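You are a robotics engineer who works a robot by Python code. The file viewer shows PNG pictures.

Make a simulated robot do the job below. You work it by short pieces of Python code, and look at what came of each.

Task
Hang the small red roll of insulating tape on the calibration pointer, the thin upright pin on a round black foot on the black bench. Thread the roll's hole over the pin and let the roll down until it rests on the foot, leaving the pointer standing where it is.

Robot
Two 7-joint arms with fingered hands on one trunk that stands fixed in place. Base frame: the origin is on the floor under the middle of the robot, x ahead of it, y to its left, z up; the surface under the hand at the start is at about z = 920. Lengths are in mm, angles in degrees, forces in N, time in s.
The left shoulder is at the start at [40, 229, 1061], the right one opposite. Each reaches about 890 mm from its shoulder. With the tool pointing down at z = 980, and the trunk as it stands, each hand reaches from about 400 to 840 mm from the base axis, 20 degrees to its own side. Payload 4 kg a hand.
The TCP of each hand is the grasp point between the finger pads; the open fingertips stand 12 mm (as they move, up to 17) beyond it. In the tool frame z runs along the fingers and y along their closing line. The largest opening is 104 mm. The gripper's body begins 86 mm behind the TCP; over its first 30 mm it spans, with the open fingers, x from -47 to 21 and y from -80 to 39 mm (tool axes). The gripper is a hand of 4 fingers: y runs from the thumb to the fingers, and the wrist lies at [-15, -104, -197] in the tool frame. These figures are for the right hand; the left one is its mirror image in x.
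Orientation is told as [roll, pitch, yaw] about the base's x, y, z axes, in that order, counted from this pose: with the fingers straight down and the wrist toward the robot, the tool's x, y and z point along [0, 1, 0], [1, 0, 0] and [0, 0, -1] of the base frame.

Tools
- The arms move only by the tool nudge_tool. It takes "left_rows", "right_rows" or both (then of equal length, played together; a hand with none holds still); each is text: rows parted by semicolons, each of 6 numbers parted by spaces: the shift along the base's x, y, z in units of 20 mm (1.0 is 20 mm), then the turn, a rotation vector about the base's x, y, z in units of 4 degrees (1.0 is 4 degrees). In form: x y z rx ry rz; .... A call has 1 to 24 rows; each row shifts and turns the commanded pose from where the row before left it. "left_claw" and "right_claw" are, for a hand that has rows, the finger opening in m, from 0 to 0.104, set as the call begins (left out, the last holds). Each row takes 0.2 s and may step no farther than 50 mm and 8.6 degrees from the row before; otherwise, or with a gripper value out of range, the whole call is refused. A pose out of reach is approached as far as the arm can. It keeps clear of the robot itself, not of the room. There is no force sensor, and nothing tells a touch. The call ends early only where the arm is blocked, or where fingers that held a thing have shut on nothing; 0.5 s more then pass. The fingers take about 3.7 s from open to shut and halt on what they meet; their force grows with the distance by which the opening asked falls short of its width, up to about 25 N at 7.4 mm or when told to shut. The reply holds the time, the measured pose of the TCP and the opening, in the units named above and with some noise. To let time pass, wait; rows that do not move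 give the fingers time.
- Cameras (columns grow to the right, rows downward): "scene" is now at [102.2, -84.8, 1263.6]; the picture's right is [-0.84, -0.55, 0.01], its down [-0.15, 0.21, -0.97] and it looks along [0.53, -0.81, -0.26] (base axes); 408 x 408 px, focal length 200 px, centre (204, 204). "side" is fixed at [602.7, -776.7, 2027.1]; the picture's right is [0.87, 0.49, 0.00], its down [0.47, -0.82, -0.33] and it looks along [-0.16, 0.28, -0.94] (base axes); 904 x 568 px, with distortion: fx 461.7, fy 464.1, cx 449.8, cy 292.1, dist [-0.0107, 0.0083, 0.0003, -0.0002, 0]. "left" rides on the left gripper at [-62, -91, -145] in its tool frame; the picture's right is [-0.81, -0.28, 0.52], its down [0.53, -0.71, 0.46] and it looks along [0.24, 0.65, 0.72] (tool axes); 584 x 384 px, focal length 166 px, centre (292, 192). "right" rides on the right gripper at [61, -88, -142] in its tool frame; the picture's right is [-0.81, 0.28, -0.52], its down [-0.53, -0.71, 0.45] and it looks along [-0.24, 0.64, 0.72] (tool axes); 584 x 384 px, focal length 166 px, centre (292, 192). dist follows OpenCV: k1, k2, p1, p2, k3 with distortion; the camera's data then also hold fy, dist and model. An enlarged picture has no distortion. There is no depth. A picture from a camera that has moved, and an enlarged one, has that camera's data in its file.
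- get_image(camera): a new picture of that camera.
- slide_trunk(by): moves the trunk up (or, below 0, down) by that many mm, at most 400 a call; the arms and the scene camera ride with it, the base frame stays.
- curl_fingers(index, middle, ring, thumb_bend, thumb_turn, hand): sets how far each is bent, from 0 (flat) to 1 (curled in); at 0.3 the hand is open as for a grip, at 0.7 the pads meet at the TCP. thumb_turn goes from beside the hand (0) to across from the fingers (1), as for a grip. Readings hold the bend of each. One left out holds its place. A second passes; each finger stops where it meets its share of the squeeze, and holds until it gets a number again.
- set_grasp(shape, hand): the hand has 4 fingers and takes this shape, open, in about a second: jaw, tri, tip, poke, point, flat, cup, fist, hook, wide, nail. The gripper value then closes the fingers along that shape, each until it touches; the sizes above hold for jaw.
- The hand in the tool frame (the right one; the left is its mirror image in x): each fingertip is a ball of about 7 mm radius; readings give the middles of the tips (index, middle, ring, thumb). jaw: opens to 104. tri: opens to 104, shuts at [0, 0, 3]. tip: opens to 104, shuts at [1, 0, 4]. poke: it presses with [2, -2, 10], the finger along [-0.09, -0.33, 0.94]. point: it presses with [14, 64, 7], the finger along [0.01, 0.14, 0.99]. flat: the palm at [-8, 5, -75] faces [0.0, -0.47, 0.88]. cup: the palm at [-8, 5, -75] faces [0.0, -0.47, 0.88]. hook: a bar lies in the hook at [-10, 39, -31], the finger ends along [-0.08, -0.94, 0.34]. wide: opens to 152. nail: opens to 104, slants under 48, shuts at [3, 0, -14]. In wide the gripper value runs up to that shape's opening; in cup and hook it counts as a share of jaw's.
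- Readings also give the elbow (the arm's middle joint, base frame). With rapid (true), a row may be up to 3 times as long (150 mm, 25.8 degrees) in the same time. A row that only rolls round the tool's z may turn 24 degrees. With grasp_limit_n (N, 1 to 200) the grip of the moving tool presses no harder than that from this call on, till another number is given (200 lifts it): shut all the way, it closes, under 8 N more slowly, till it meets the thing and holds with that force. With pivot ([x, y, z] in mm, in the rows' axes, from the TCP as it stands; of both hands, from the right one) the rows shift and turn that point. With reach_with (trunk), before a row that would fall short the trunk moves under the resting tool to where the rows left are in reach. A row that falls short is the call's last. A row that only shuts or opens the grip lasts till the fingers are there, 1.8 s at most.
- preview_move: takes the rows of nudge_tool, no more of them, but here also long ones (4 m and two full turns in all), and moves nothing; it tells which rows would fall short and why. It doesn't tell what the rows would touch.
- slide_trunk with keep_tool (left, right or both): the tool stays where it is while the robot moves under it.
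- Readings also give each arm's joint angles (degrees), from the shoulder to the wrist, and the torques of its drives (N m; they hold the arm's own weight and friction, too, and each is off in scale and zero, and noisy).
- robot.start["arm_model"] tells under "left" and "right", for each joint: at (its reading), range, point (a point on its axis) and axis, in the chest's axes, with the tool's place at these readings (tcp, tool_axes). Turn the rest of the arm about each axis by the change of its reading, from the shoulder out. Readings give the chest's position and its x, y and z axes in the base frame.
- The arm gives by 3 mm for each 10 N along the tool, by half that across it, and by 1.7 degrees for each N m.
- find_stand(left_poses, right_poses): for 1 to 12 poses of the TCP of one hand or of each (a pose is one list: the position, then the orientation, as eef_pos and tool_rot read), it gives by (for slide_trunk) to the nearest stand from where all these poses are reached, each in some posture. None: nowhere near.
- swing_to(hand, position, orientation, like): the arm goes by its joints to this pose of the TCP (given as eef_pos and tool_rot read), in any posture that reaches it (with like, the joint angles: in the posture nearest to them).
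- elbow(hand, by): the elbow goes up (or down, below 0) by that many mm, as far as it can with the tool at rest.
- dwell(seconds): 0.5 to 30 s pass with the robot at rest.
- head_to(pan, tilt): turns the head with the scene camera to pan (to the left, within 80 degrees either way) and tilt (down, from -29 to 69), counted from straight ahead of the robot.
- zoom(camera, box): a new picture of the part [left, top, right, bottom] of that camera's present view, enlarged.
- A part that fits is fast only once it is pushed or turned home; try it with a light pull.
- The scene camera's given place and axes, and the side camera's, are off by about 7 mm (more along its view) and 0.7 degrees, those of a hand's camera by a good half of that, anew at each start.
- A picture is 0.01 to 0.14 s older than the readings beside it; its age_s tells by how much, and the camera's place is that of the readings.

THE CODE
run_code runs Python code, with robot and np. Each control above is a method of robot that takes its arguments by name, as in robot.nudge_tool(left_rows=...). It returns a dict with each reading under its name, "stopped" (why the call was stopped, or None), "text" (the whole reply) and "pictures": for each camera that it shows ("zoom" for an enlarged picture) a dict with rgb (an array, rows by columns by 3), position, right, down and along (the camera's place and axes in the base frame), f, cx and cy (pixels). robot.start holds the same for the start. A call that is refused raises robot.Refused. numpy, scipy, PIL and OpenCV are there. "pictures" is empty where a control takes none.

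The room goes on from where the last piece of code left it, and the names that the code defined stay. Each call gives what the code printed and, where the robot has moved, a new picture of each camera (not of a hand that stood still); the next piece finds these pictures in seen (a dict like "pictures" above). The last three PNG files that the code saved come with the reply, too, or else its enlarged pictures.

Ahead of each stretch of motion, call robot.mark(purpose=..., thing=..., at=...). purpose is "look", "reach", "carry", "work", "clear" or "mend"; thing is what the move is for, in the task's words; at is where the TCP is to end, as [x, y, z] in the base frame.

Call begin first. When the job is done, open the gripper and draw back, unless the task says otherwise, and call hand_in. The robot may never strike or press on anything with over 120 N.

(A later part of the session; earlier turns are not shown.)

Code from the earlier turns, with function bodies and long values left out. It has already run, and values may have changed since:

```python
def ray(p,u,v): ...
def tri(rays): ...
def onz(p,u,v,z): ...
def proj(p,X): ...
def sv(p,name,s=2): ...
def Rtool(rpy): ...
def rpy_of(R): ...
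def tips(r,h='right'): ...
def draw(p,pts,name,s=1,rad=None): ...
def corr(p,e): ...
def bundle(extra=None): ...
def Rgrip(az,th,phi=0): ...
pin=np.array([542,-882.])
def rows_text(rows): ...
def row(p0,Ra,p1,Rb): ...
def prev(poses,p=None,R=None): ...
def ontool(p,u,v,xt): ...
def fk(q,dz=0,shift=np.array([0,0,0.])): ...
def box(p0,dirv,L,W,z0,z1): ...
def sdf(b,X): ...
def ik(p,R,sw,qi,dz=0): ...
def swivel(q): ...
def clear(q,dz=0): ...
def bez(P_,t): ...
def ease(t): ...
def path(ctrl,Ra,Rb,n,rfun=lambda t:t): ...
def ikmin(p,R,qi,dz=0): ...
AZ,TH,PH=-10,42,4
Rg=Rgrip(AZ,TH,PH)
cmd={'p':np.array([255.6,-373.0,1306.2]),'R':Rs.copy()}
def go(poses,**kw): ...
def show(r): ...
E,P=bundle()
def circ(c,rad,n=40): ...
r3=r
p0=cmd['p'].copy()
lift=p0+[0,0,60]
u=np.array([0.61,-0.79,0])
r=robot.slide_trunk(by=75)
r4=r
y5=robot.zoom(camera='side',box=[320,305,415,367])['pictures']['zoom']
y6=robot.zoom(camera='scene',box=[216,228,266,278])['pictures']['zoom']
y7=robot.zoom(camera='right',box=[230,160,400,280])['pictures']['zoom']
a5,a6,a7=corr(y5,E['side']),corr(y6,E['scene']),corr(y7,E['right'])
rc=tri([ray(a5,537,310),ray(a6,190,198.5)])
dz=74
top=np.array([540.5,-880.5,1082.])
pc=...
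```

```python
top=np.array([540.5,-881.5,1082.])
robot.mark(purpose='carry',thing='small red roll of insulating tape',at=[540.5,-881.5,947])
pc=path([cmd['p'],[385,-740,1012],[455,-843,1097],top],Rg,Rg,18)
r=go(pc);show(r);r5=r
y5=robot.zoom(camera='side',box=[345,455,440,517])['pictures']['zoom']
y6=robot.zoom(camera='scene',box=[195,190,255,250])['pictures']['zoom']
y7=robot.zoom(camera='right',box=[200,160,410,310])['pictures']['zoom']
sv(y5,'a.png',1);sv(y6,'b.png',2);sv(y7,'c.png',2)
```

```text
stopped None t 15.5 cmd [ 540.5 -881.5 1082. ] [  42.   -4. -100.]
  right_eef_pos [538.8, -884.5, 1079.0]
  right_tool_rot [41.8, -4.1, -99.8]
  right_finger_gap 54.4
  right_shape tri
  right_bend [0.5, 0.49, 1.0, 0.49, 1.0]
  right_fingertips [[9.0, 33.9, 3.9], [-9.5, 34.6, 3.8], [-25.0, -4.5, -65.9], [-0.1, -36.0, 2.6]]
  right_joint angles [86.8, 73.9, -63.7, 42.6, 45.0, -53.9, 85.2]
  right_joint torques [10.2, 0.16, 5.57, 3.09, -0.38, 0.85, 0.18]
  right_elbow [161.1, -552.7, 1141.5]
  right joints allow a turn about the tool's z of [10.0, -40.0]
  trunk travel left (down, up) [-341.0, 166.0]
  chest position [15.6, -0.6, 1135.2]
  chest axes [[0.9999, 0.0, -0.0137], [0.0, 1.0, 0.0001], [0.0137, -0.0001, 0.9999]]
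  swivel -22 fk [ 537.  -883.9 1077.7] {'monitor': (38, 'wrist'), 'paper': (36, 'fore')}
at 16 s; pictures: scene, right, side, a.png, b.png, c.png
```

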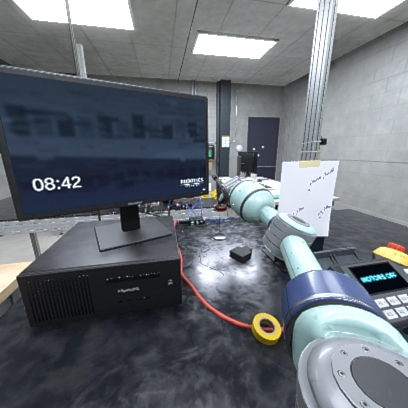

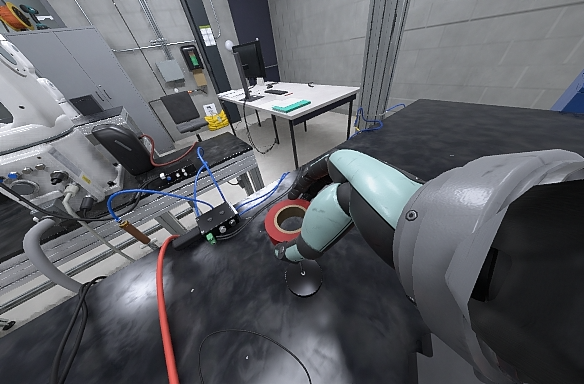

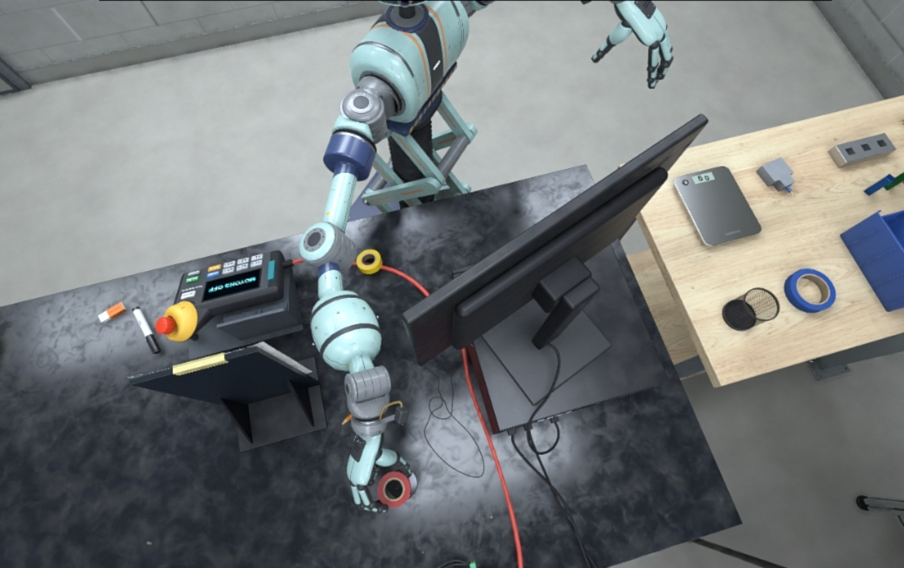

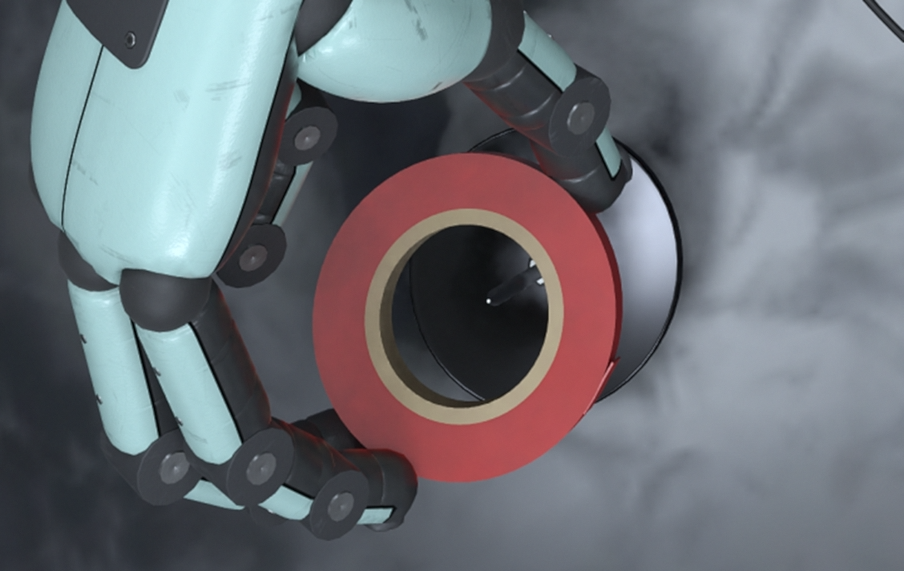

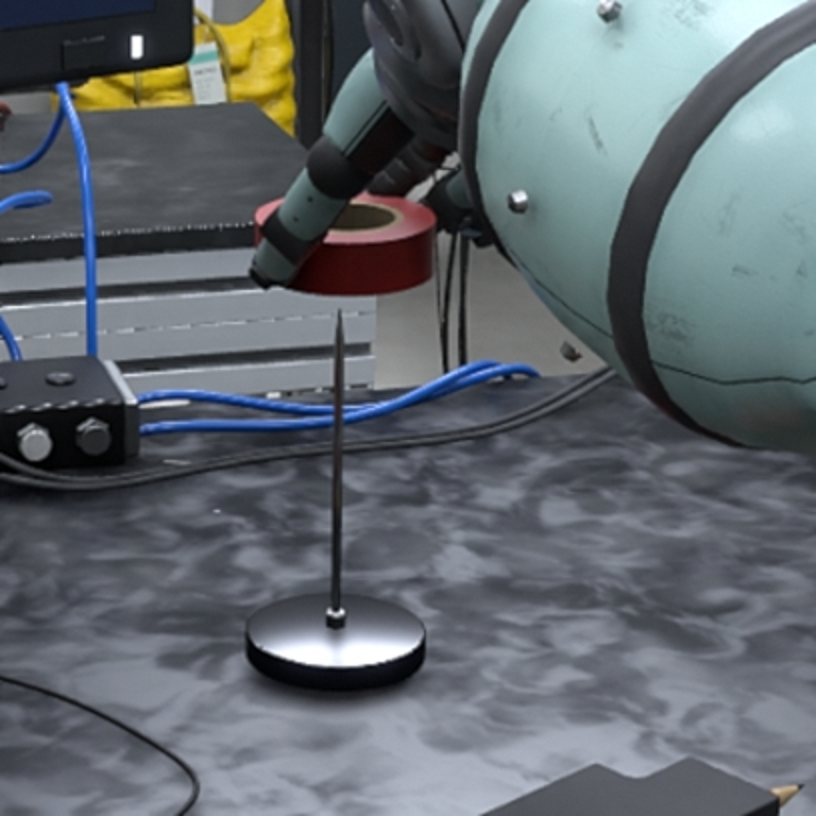

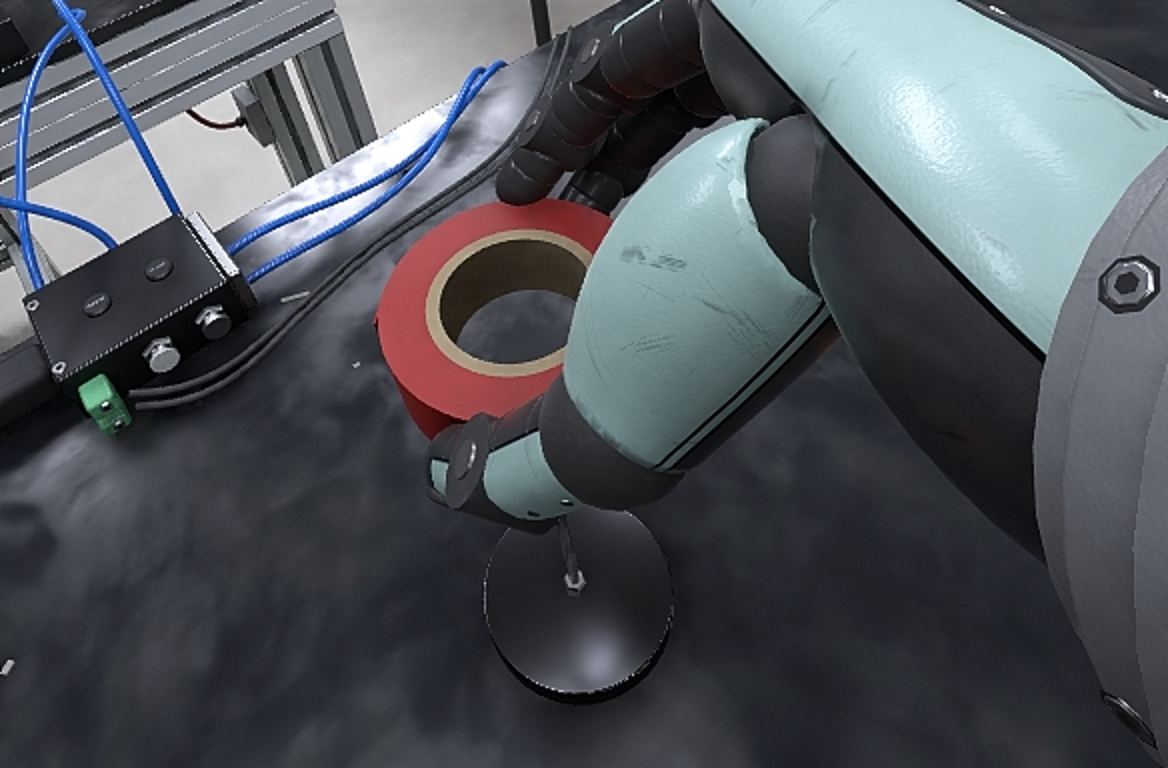

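```python
a5,a6,a7=corr(y5,E['side']),corr(y6,E['scene']),corr(y7,E['right'])
rc=tri([ray(a5,464,316.5),ray(a6,173,109)]);pt=tri([ray(a5,488.5,301),ray(a6,170,155)]);ft=tri([ray(a5,546,266),ray(a6,168,314.5)])
print('roll top',rc,'pin top',pt,'foot top',ft,rc[0]-cmd['p'])
q=np.array(r5['right_joint angles'])
for z in (1040,1000,970,948):
    q,f=ikmin(np.array([540.5,-881.5,z]),Rg,q,74);print(q,{k:v for k,v in clear(q,74).items() if v[0]<60})
```

```text
roll top (array([ 540.3, -883.2, 1082.3]), [0.1, 0.1]) pin top (array([ 541.2, -881.7, 1049.3]), [0.1, 0.1]) foot top (array([ 541.3, -881.2,  928.9]), [0.0, 0.0]) [-0.2 -1.7  0.3]
[ 81.   75.1 -65.3  44.7  46.1 -50.2  90.7] {'monitor': (40, 'wrist'), 'paper': (36, 'fore')}
[ 75.5  75.6 -66.9  45.3  47.1 -45.7  95.5] {'monitor': (46, 'cam'), 'paper': (35, 'fore')}
[ 71.7  75.3 -68.1  44.8  47.3 -42.3  98.9] {'monitor': (58, 'cam'), 'paper': (35, 'fore'), 'bench': (40, 'hand')}
[ 69.1  74.6 -68.8  43.8  47.4 -39.7 101.2] {'paper': (36, 'fore'), 'block': (56, 'hand'), 'bench': (18, 'hand')}
at 16 s; pictures: none, as the robot has not moved
```

```python
bot=np.array([541.4,-880.0,947.6])
robot.mark(purpose='carry',thing='small red roll of insulating tape',at=bot.tolist())
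r=go(path([cmd['p'],bot+[0,0,85],bot+[0,0,20],bot],Rg,Rg,14));show(r);r6=r
y5=robot.zoom(camera='side',box=[345,450,440,512])['pictures']['zoom']
y6=robot.zoom(camera='scene',box=[200,205,245,250])['pictures']['zoom']
y7=robot.zoom(camera='right',box=[180,110,410,280])['pictures']['zoom']
sv(y5,'a.png',1);sv(y6,'b.png',2);sv(y7,'c.png',2)
```

```text
stopped None t 18.6 cmd [ 541.4 -880.   947.6] [  42.   -4. -100.]
  right_eef_pos [541.3, -880.6, 946.8]
  right_tool_rot [41.8, -3.9, -99.8]
  right_finger_gap 54.6
  right_shape tri
  right_bend [0.49, 0.49, 1.0, 0.49, 1.0]
  right_fingertips [[7.8, 34.5, 4.2], [-7.0, 34.7, 3.1], [-25.0, -4.5, -65.9], [-0.1, -36.0, 2.6]]
  right_joint angles [70.5, 75.1, -71.9, 44.3, 48.2, -39.2, 102.1]
  right_joint torques [10.13, 5.74, 6.38, 0.58, -0.29, 0.64, 0.1]
  right_elbow [154.5, -554.6, 1104.7]
  right joints allow a turn about the tool's z of [20.0, -30.0]
  trunk travel left (down, up) [-341.0, 166.0]
  chest position [16.1, 0.1, 1134.8]
  chest axes [[0.9999, 0.0, -0.0135], [0.0, 1.0, 0.0001], [0.0135, -0.0001, 0.9999]]
  swivel 0 fk [ 539.3 -881.   945.4] {'monitor': (74, 'cam'), 'paper': (35, 'fore'), 'block': (53, 'hand'), 'pendant': (74, 'elbow'), 'yellow': (75, 'elbow'), 'bench': (16, 'hand'), 'pendant2': (76, 'elbow')}
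at 19 s; pictures: scene, right, side, a.png, b.png, c.png
```

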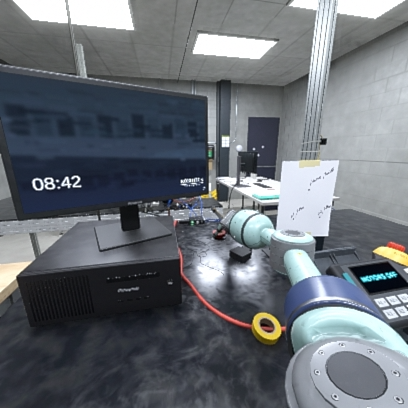

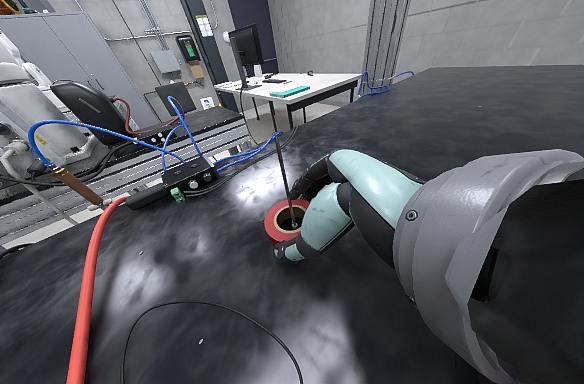

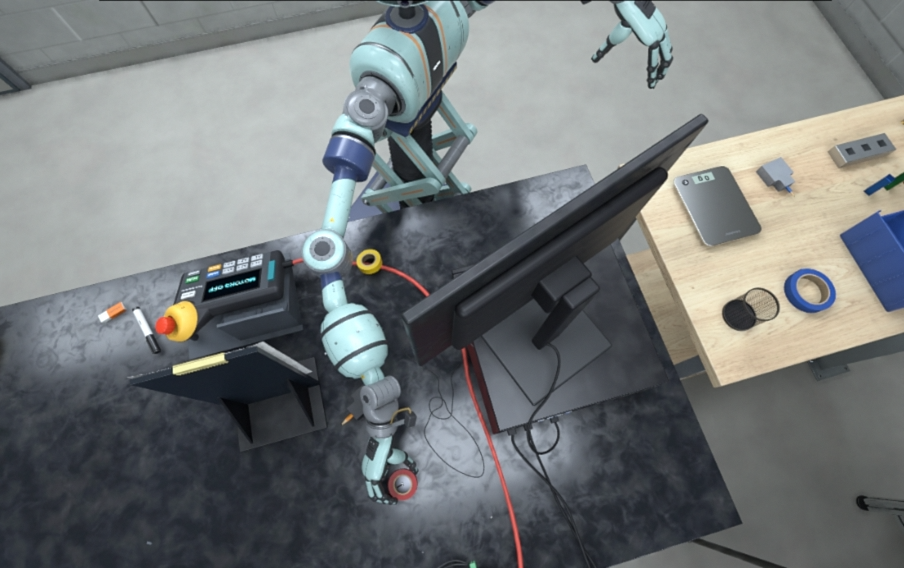

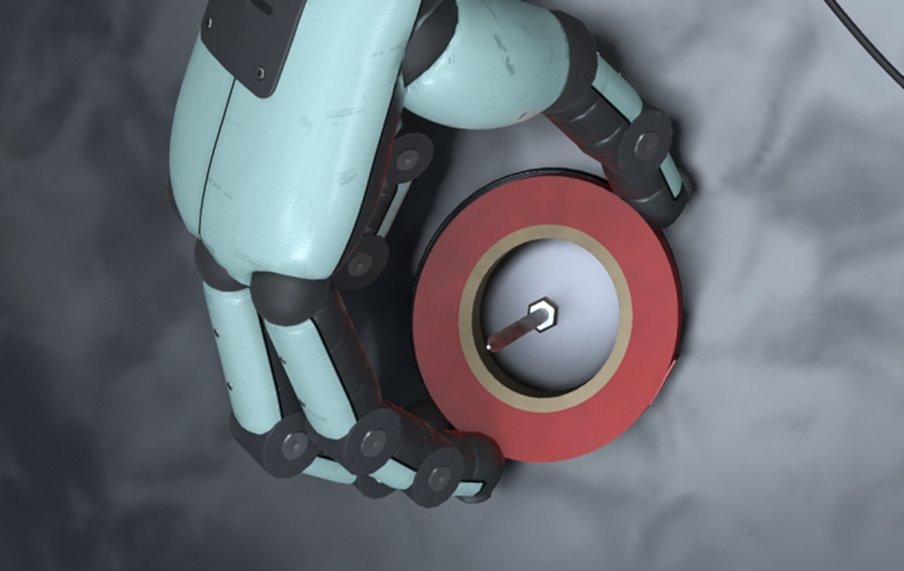

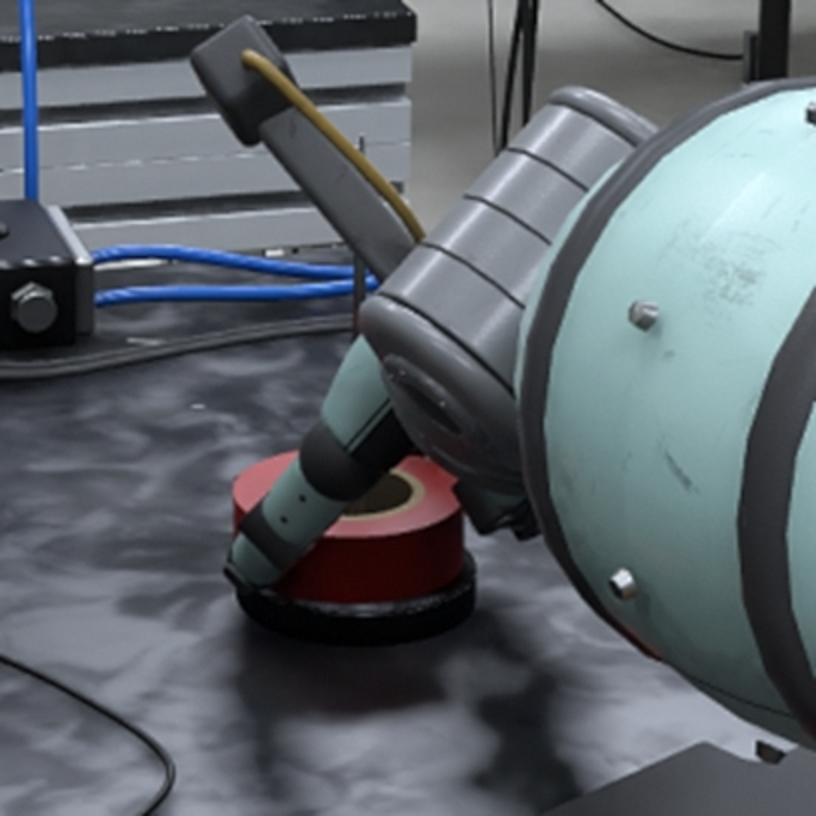

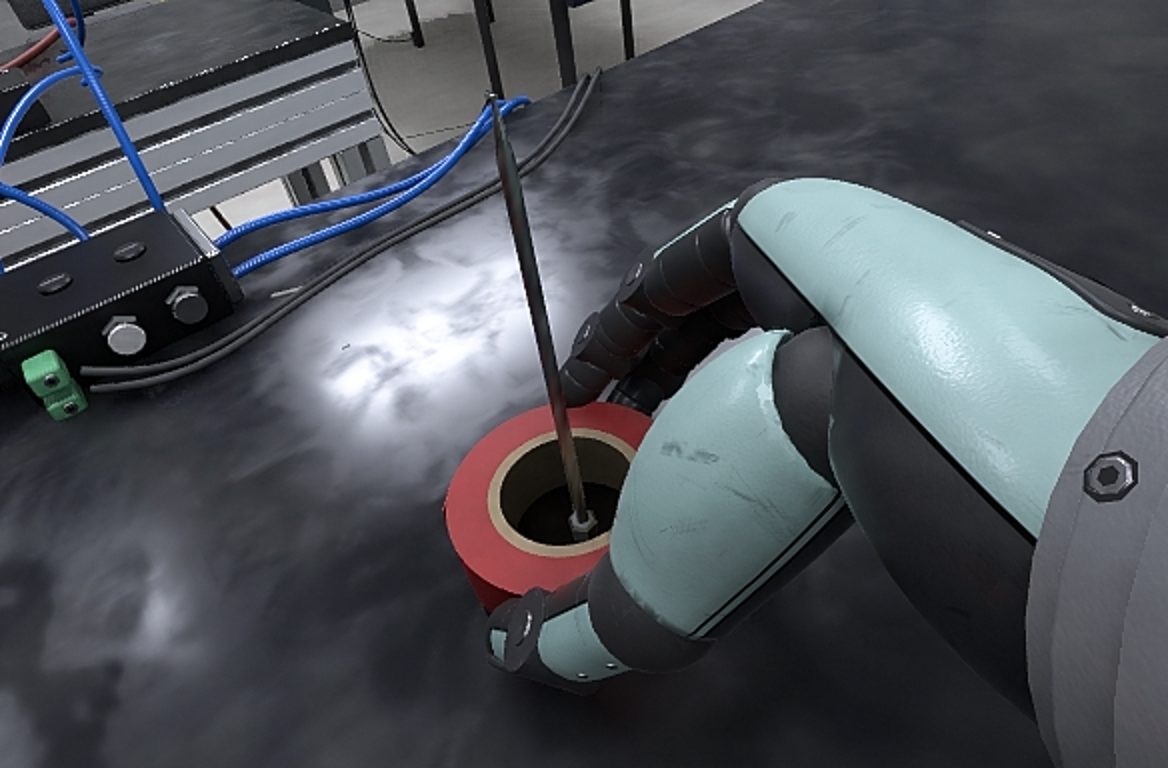

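```python
a5,a6,a7=corr(y5,E['side']),corr(y6,E['scene']),corr(y7,E['right'])
rc=tri([ray(a5,545.5,318.5),ray(a6,174.5,245.5)]);pt=tri([ray(a5,488.5,348),ray(a6,181,68)])
print('roll top',rc,'pin top',pt,'gap',rc[0][2]-19.2-(ft[0][2]+pt[0][2]-1049.3))
p0=cmd['p'].copy()
for end,c1,c2 in (([440,-800,1015],p0+[-30,8,28],[475,-845,1005]),([425,-780,1020],p0+[-35,8,28],[470,-845,1005])):
    pc=path([p0,c1,c2,end],Rg,Rg,10);q=np.array(r6['right_joint angles'])
    for p,R in pc:
        q,f=ikmin(p,R,q,74)
        tp=p+np.array([[8.7,49.2,3.9],[-8.9,48.8,4.1],[-0.4,-50.5,2.2]])@R.T
        print(p,np.linalg.norm(tp[:,:2]-pt[0][:2],axis=1),tp[:,2],{k:v for k,v in clear(q,74).items() if v[0]<50})
    print()
```

```text
roll top (array([ 543.3, -880.4,  949.9]), [0.2, 0.2]) pin top (array([ 541.4, -881.8, 1049.8]), [0.1, 0.1]) gap 1.2965991959047187
[ 536.6 -878.6  952.1] [46.7 47.8 52.8] [958.4 946.5 946.7] {'paper': (34, 'fore'), 'bench': (23, 'hand')}
[ 528.7 -875.6  959.2] [45.2 48.7 55.5] [965.5 953.6 953.8] {'paper': (30, 'fore'), 'bench': (30, 'hand')}
[ 518.3 -870.7  968.2] [44.8 51.1 61.8] [974.5 962.6 962.7] {'paper': (25, 'fore'), 'bench': (39, 'hand')}
[ 506.  -863.4  978.1] [46.9 56.2 72.3] [984.5 972.5 972.7] {'monitor': (42, 'cam'), 'paper': (22, 'fore'), 'pendant': (44, 'elbow'), 'bench': (49, 'hand'), 'pendant2': (42, 'elbow')}
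[ 492.6 -853.9  988. ] [53.  64.3 86.5] [994.4 982.5 982.6] {'monitor': (34, 'cam'), 'paper': (23, 'fore'), 'pendant': (43, 'elbow'), 'pendant2': (39, 'elbow'), 'pendant3': (48, 'elbow')}
[ 478.9 -842.4  997.1] [ 62.9  75.3 103.1] [1003.4  991.5  991.6] {'monitor': (28, 'cam'), 'paper': (29, 'fore'), 'pendant': (46, 'fore'), 'pendant2': (41, 'elbow'), 'pendant3': (48, 'elbow')}
[ 465.9 -829.9 1004.4] [ 75.1  87.9 120.6] [1010.8  998.9  999. ] {'monitor': (30, 'cam'), 'paper': (38, 'fore'), 'pendant': (44, 'fore'), 'pendant2': (49, 'elbow')}
[ 454.5 -817.6 1009.8] [ 87.6 100.6 137.2] [1016.2 1004.2 1004.4] {'monitor': (34, 'cam'), 'paper': (48, 'fore'), 'pendant': (45, 'fore')}
[ 445.6 -807.  1013.2] [ 98.6 111.4 150.9] [1019.6 1007.7 1007.8] {'monitor': (40, 'cam'), 'pendant': (46, 'fore')}
[ 440. -800. 1015.] [105.9 118.7 159.9] [1021.3 1009.4 1009.6] {'monitor': (44, 'cam'), 'pendant': (47, 'fore')}

[ 535.8 -878.6  952.1] [46.8 48.1 52.7] [958.4 946.5 946.7] {'paper': (33, 'fore'), 'bench': (23, 'hand')}
[ 526.9 -875.6  959.2] [45.7 49.6 55.7] [965.5 953.6 953.8] {'paper': (28, 'fore'), 'bench': (30, 'hand')}
[ 515.3 -870.4  968.2] [46.1 53.  62.8] [974.6 962.7 962.8] {'paper': (23, 'fore'), 'pendant': (48, 'elbow'), 'bench': (39, 'hand'), 'pendant2': (48, 'elbow')}
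[ 501.7 -862.4  978.4] [49.6 59.3 74.8] [984.7 972.8 972.9] {'monitor': (43, 'cam'), 'paper': (21, 'fore'), 'pendant': (43, 'elbow'), 'bench': (49, 'hand'), 'pendant2': (40, 'elbow')}
[ 486.9 -851.4  988.7] [57.3 69.  91.3] [995.  983.1 983.3] {'monitor': (34, 'cam'), 'paper': (24, 'fore'), 'pendant': (44, 'elbow'), 'pendant2': (39, 'elbow'), 'pendant3': (47, 'elbow')}
[ 471.6 -837.4  998.3] [ 69.5  82.2 111.2] [1004.7  992.7  992.9] {'monitor': (30, 'cam'), 'paper': (32, 'fore'), 'pendant': (43, 'fore'), 'pendant2': (45, 'elbow'), 'pendant3': (48, 'elbow')}
[ 456.7 -821.3 1006.6] [ 84.9  97.9 132.9] [1012.9 1001.  1001.2] {'monitor': (34, 'cam'), 'paper': (45, 'fore'), 'pendant': (43, 'fore')}
[ 443.1 -804.7 1013. ] [101.6 114.4 154.2] [1019.4 1007.5 1007.6] {'monitor': (42, 'cam'), 'pendant': (46, 'fore')}
[ 432.1 -790.1 1017.5] [116.7 129.3 172.5] [1023.8 1011.9 1012.1] {'pendant': (49, 'fore')}
[ 425. -780. 1020.] [127.1 139.6 184.8] [1026.3 1014.4 1014.6] {}
at 19 s; pictures: none, as the robot has not moved
```

```python
p0=cmd['p']+[-0.5,0,-1.4]
r=go([(p0,Rg)])
end=np.array([425,-780,1020.])
robot.mark(purpose='clear',thing='small red roll of insulating tape',at=end.tolist())
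r=go([(p0,Rg)],right_claw=0.086);show(r)
if r['right_finger_gap']>78 and r['stopped'] is None:
    r=go(path([p0,p0+[-28,10,28],[474,-841,1003],end],Rg,Rg,11));show(r)
y5=robot.zoom(camera='side',box=[375,460,430,505])['pictures']['zoom']
y6=robot.zoom(camera='scene',box=[200,205,245,250])['pictures']['zoom']
hp=robot.get_image(camera='right')['pictures']['right'];u,v=proj(corr(hp,E['right']),[541,-881,985])
y7=robot.zoom(camera='right',box=[int(u-90),int(v-65),int(u+90),int(v+55)])['pictures']['zoom']
sv(y5,'a.png',1);sv(y6,'b.png',2);sv(y7,'c.png',2)
```

```text
stopped None t 20.6 cmd [ 540.9 -880.   946.2] [  42.   -4. -100.]
  right_eef_pos [541.5, -880.8, 944.8]
  right_tool_rot [41.9, -4.1, -99.9]
  right_finger_gap 88.7
  right_shape tri
  right_bend [0.36, 0.37, 0.96, 0.36, 0.98]
  right_fingertips [[9.4, 49.3, 4.7], [-8.3, 50.3, 3.7], [-25.7, -6.7, -55.7], [0.6, -52.3, 2.7]]
  right_joint angles [70.3, 75.2, -71.9, 44.4, 48.3, -39.1, 102.1]
  right_joint torques [10.1, 6.1, 6.27, 0.72, -0.34, 0.59, 0.12]
  right_elbow [151.3, -555.6, 1106.0]
  right joints allow a turn about the tool's z of [20.0, -30.0]
  trunk travel left (down, up) [-341.0, 166.0]
  chest position [16.2, 0.2, 1134.8]
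  chest axes [[0.9999, 0.0, -0.0135], [0.0, 1.0, 0.0001], [0.0135, -0.0001, 0.9999]]
  swivel 0 fk [ 538.5 -881.   944.2] {'monitor': (75, 'cam'), 'paper': (35, 'fore'), 'block': (52, 'hand'), 'pendant': (73, 'elbow'), 'yellow': (75, 'elbow'), 'bench': (15, 'hand'), 'pendant2': (75, 'elbow')}
stopped None t 23.3 cmd [ 425. -780. 1020.] [  42.   -4. -100.]
  right_eef_pos [423.6, -779.9, 1017.8]
  right_tool_rot [41.9, -4.1, -99.9]
  right_finger_gap 88.7
  right_shape tri
  right_bend [0.36, 0.37, 0.95, 0.36, 0.98]
  right_fingertips [[9.4, 49.3, 4.7], [-8.3, 50.3, 3.7], [-25.7, -6.7, -55.7], [0.6, -52.3, 2.7]]
  right_joint angles [68.0, 106.1, -71.9, 96.8, 43.5, -56.0, 123.6]
  right_joint torques [3.65, 5.81, 9.37, -0.74, -0.54, 0.39, 0.08]
  right_elbow [-19.8, -566.1, 1170.0]
  right joints allow a turn about the tool's z of [120.0, -160.0]
  trunk travel left (down, up) [-341.0, 166.0]
  chest position [16.0, 0.1, 1134.8]
  chest axes [[0.9999, 0.0, -0.0134], [0.0, 1.0, 0.0001], [0.0134, -0.0001, 0.9999]]
  swivel 7 fk [ 422.4 -781.  1017.1] {'monitor': (64, 'cam'), 'paper': (54, 'hand'), 'block': (58, 'hand'), 'pendant': (50, 'fore'), 'pendant2': (61, 'fore')}
at 23 s; pictures: scene, right, side, a.png, b.png, c.png
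```

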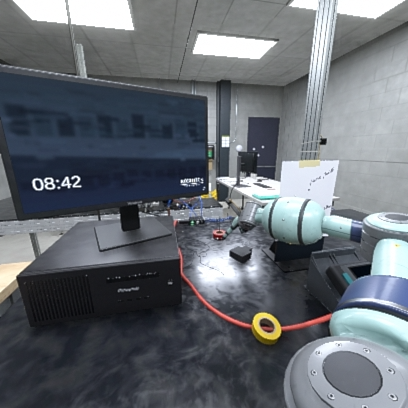

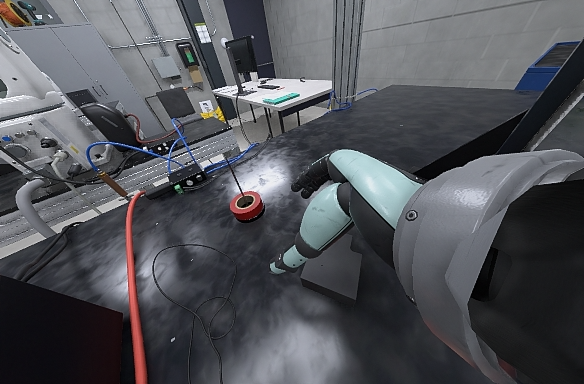

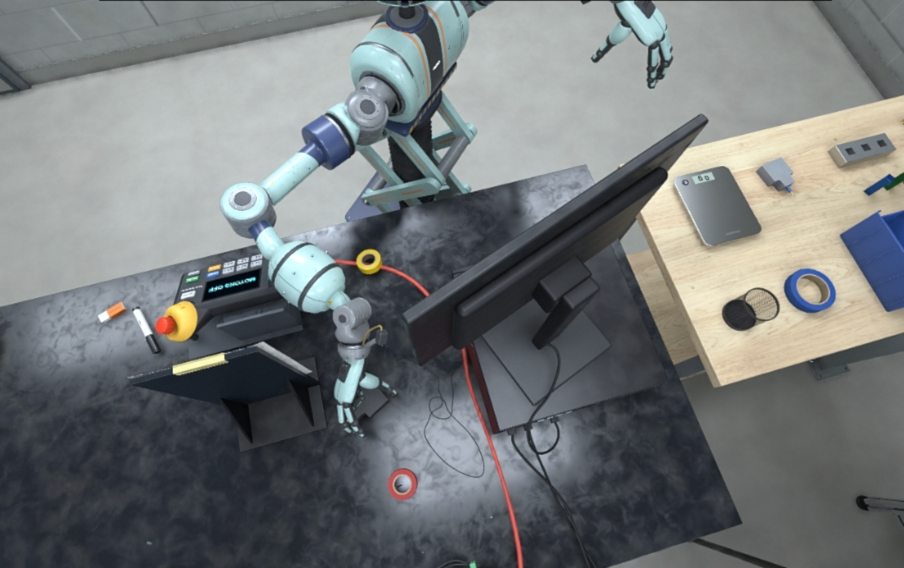

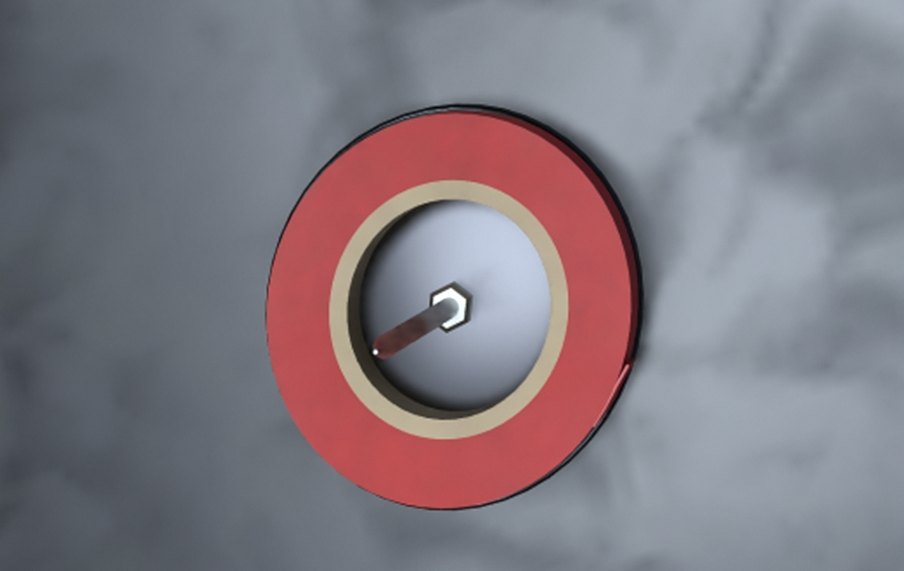

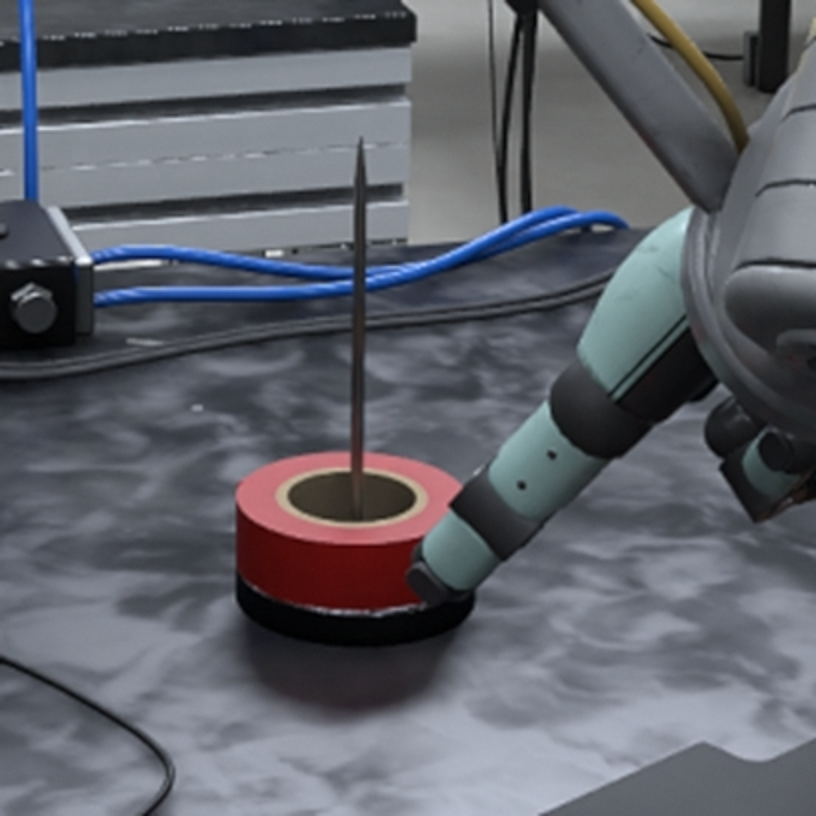

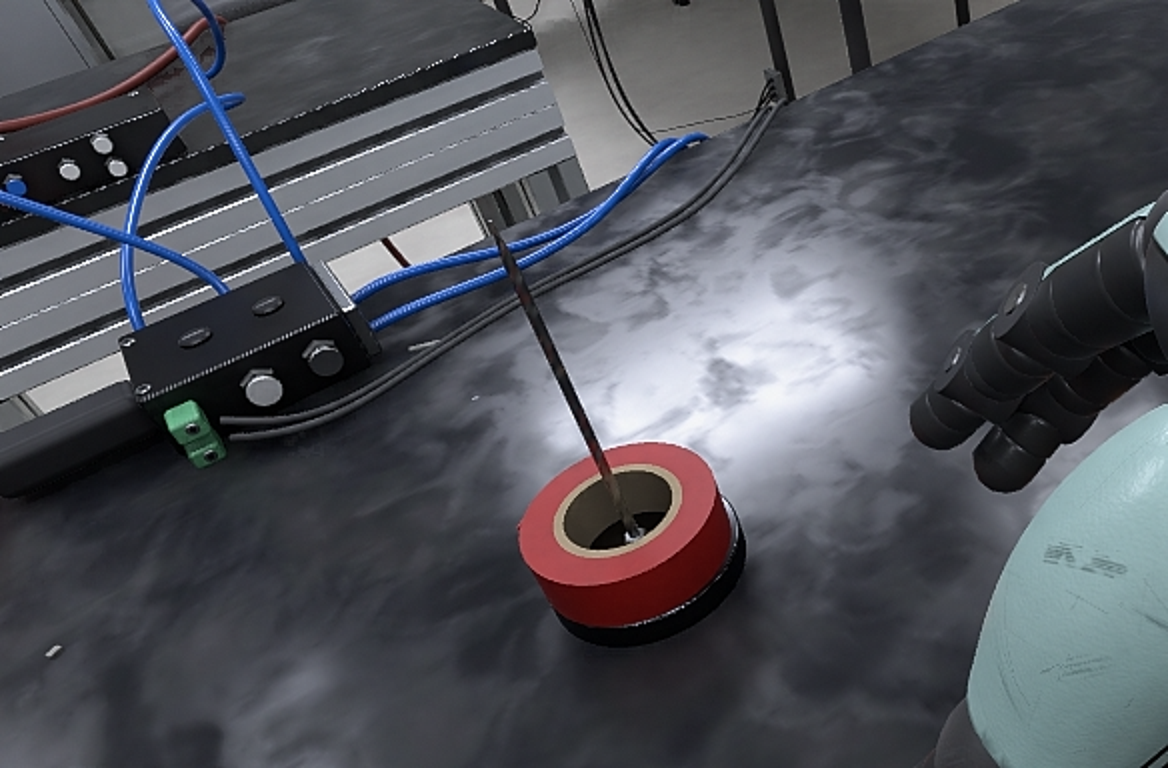

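Request:
hand_in()

```text
Handed in.
```

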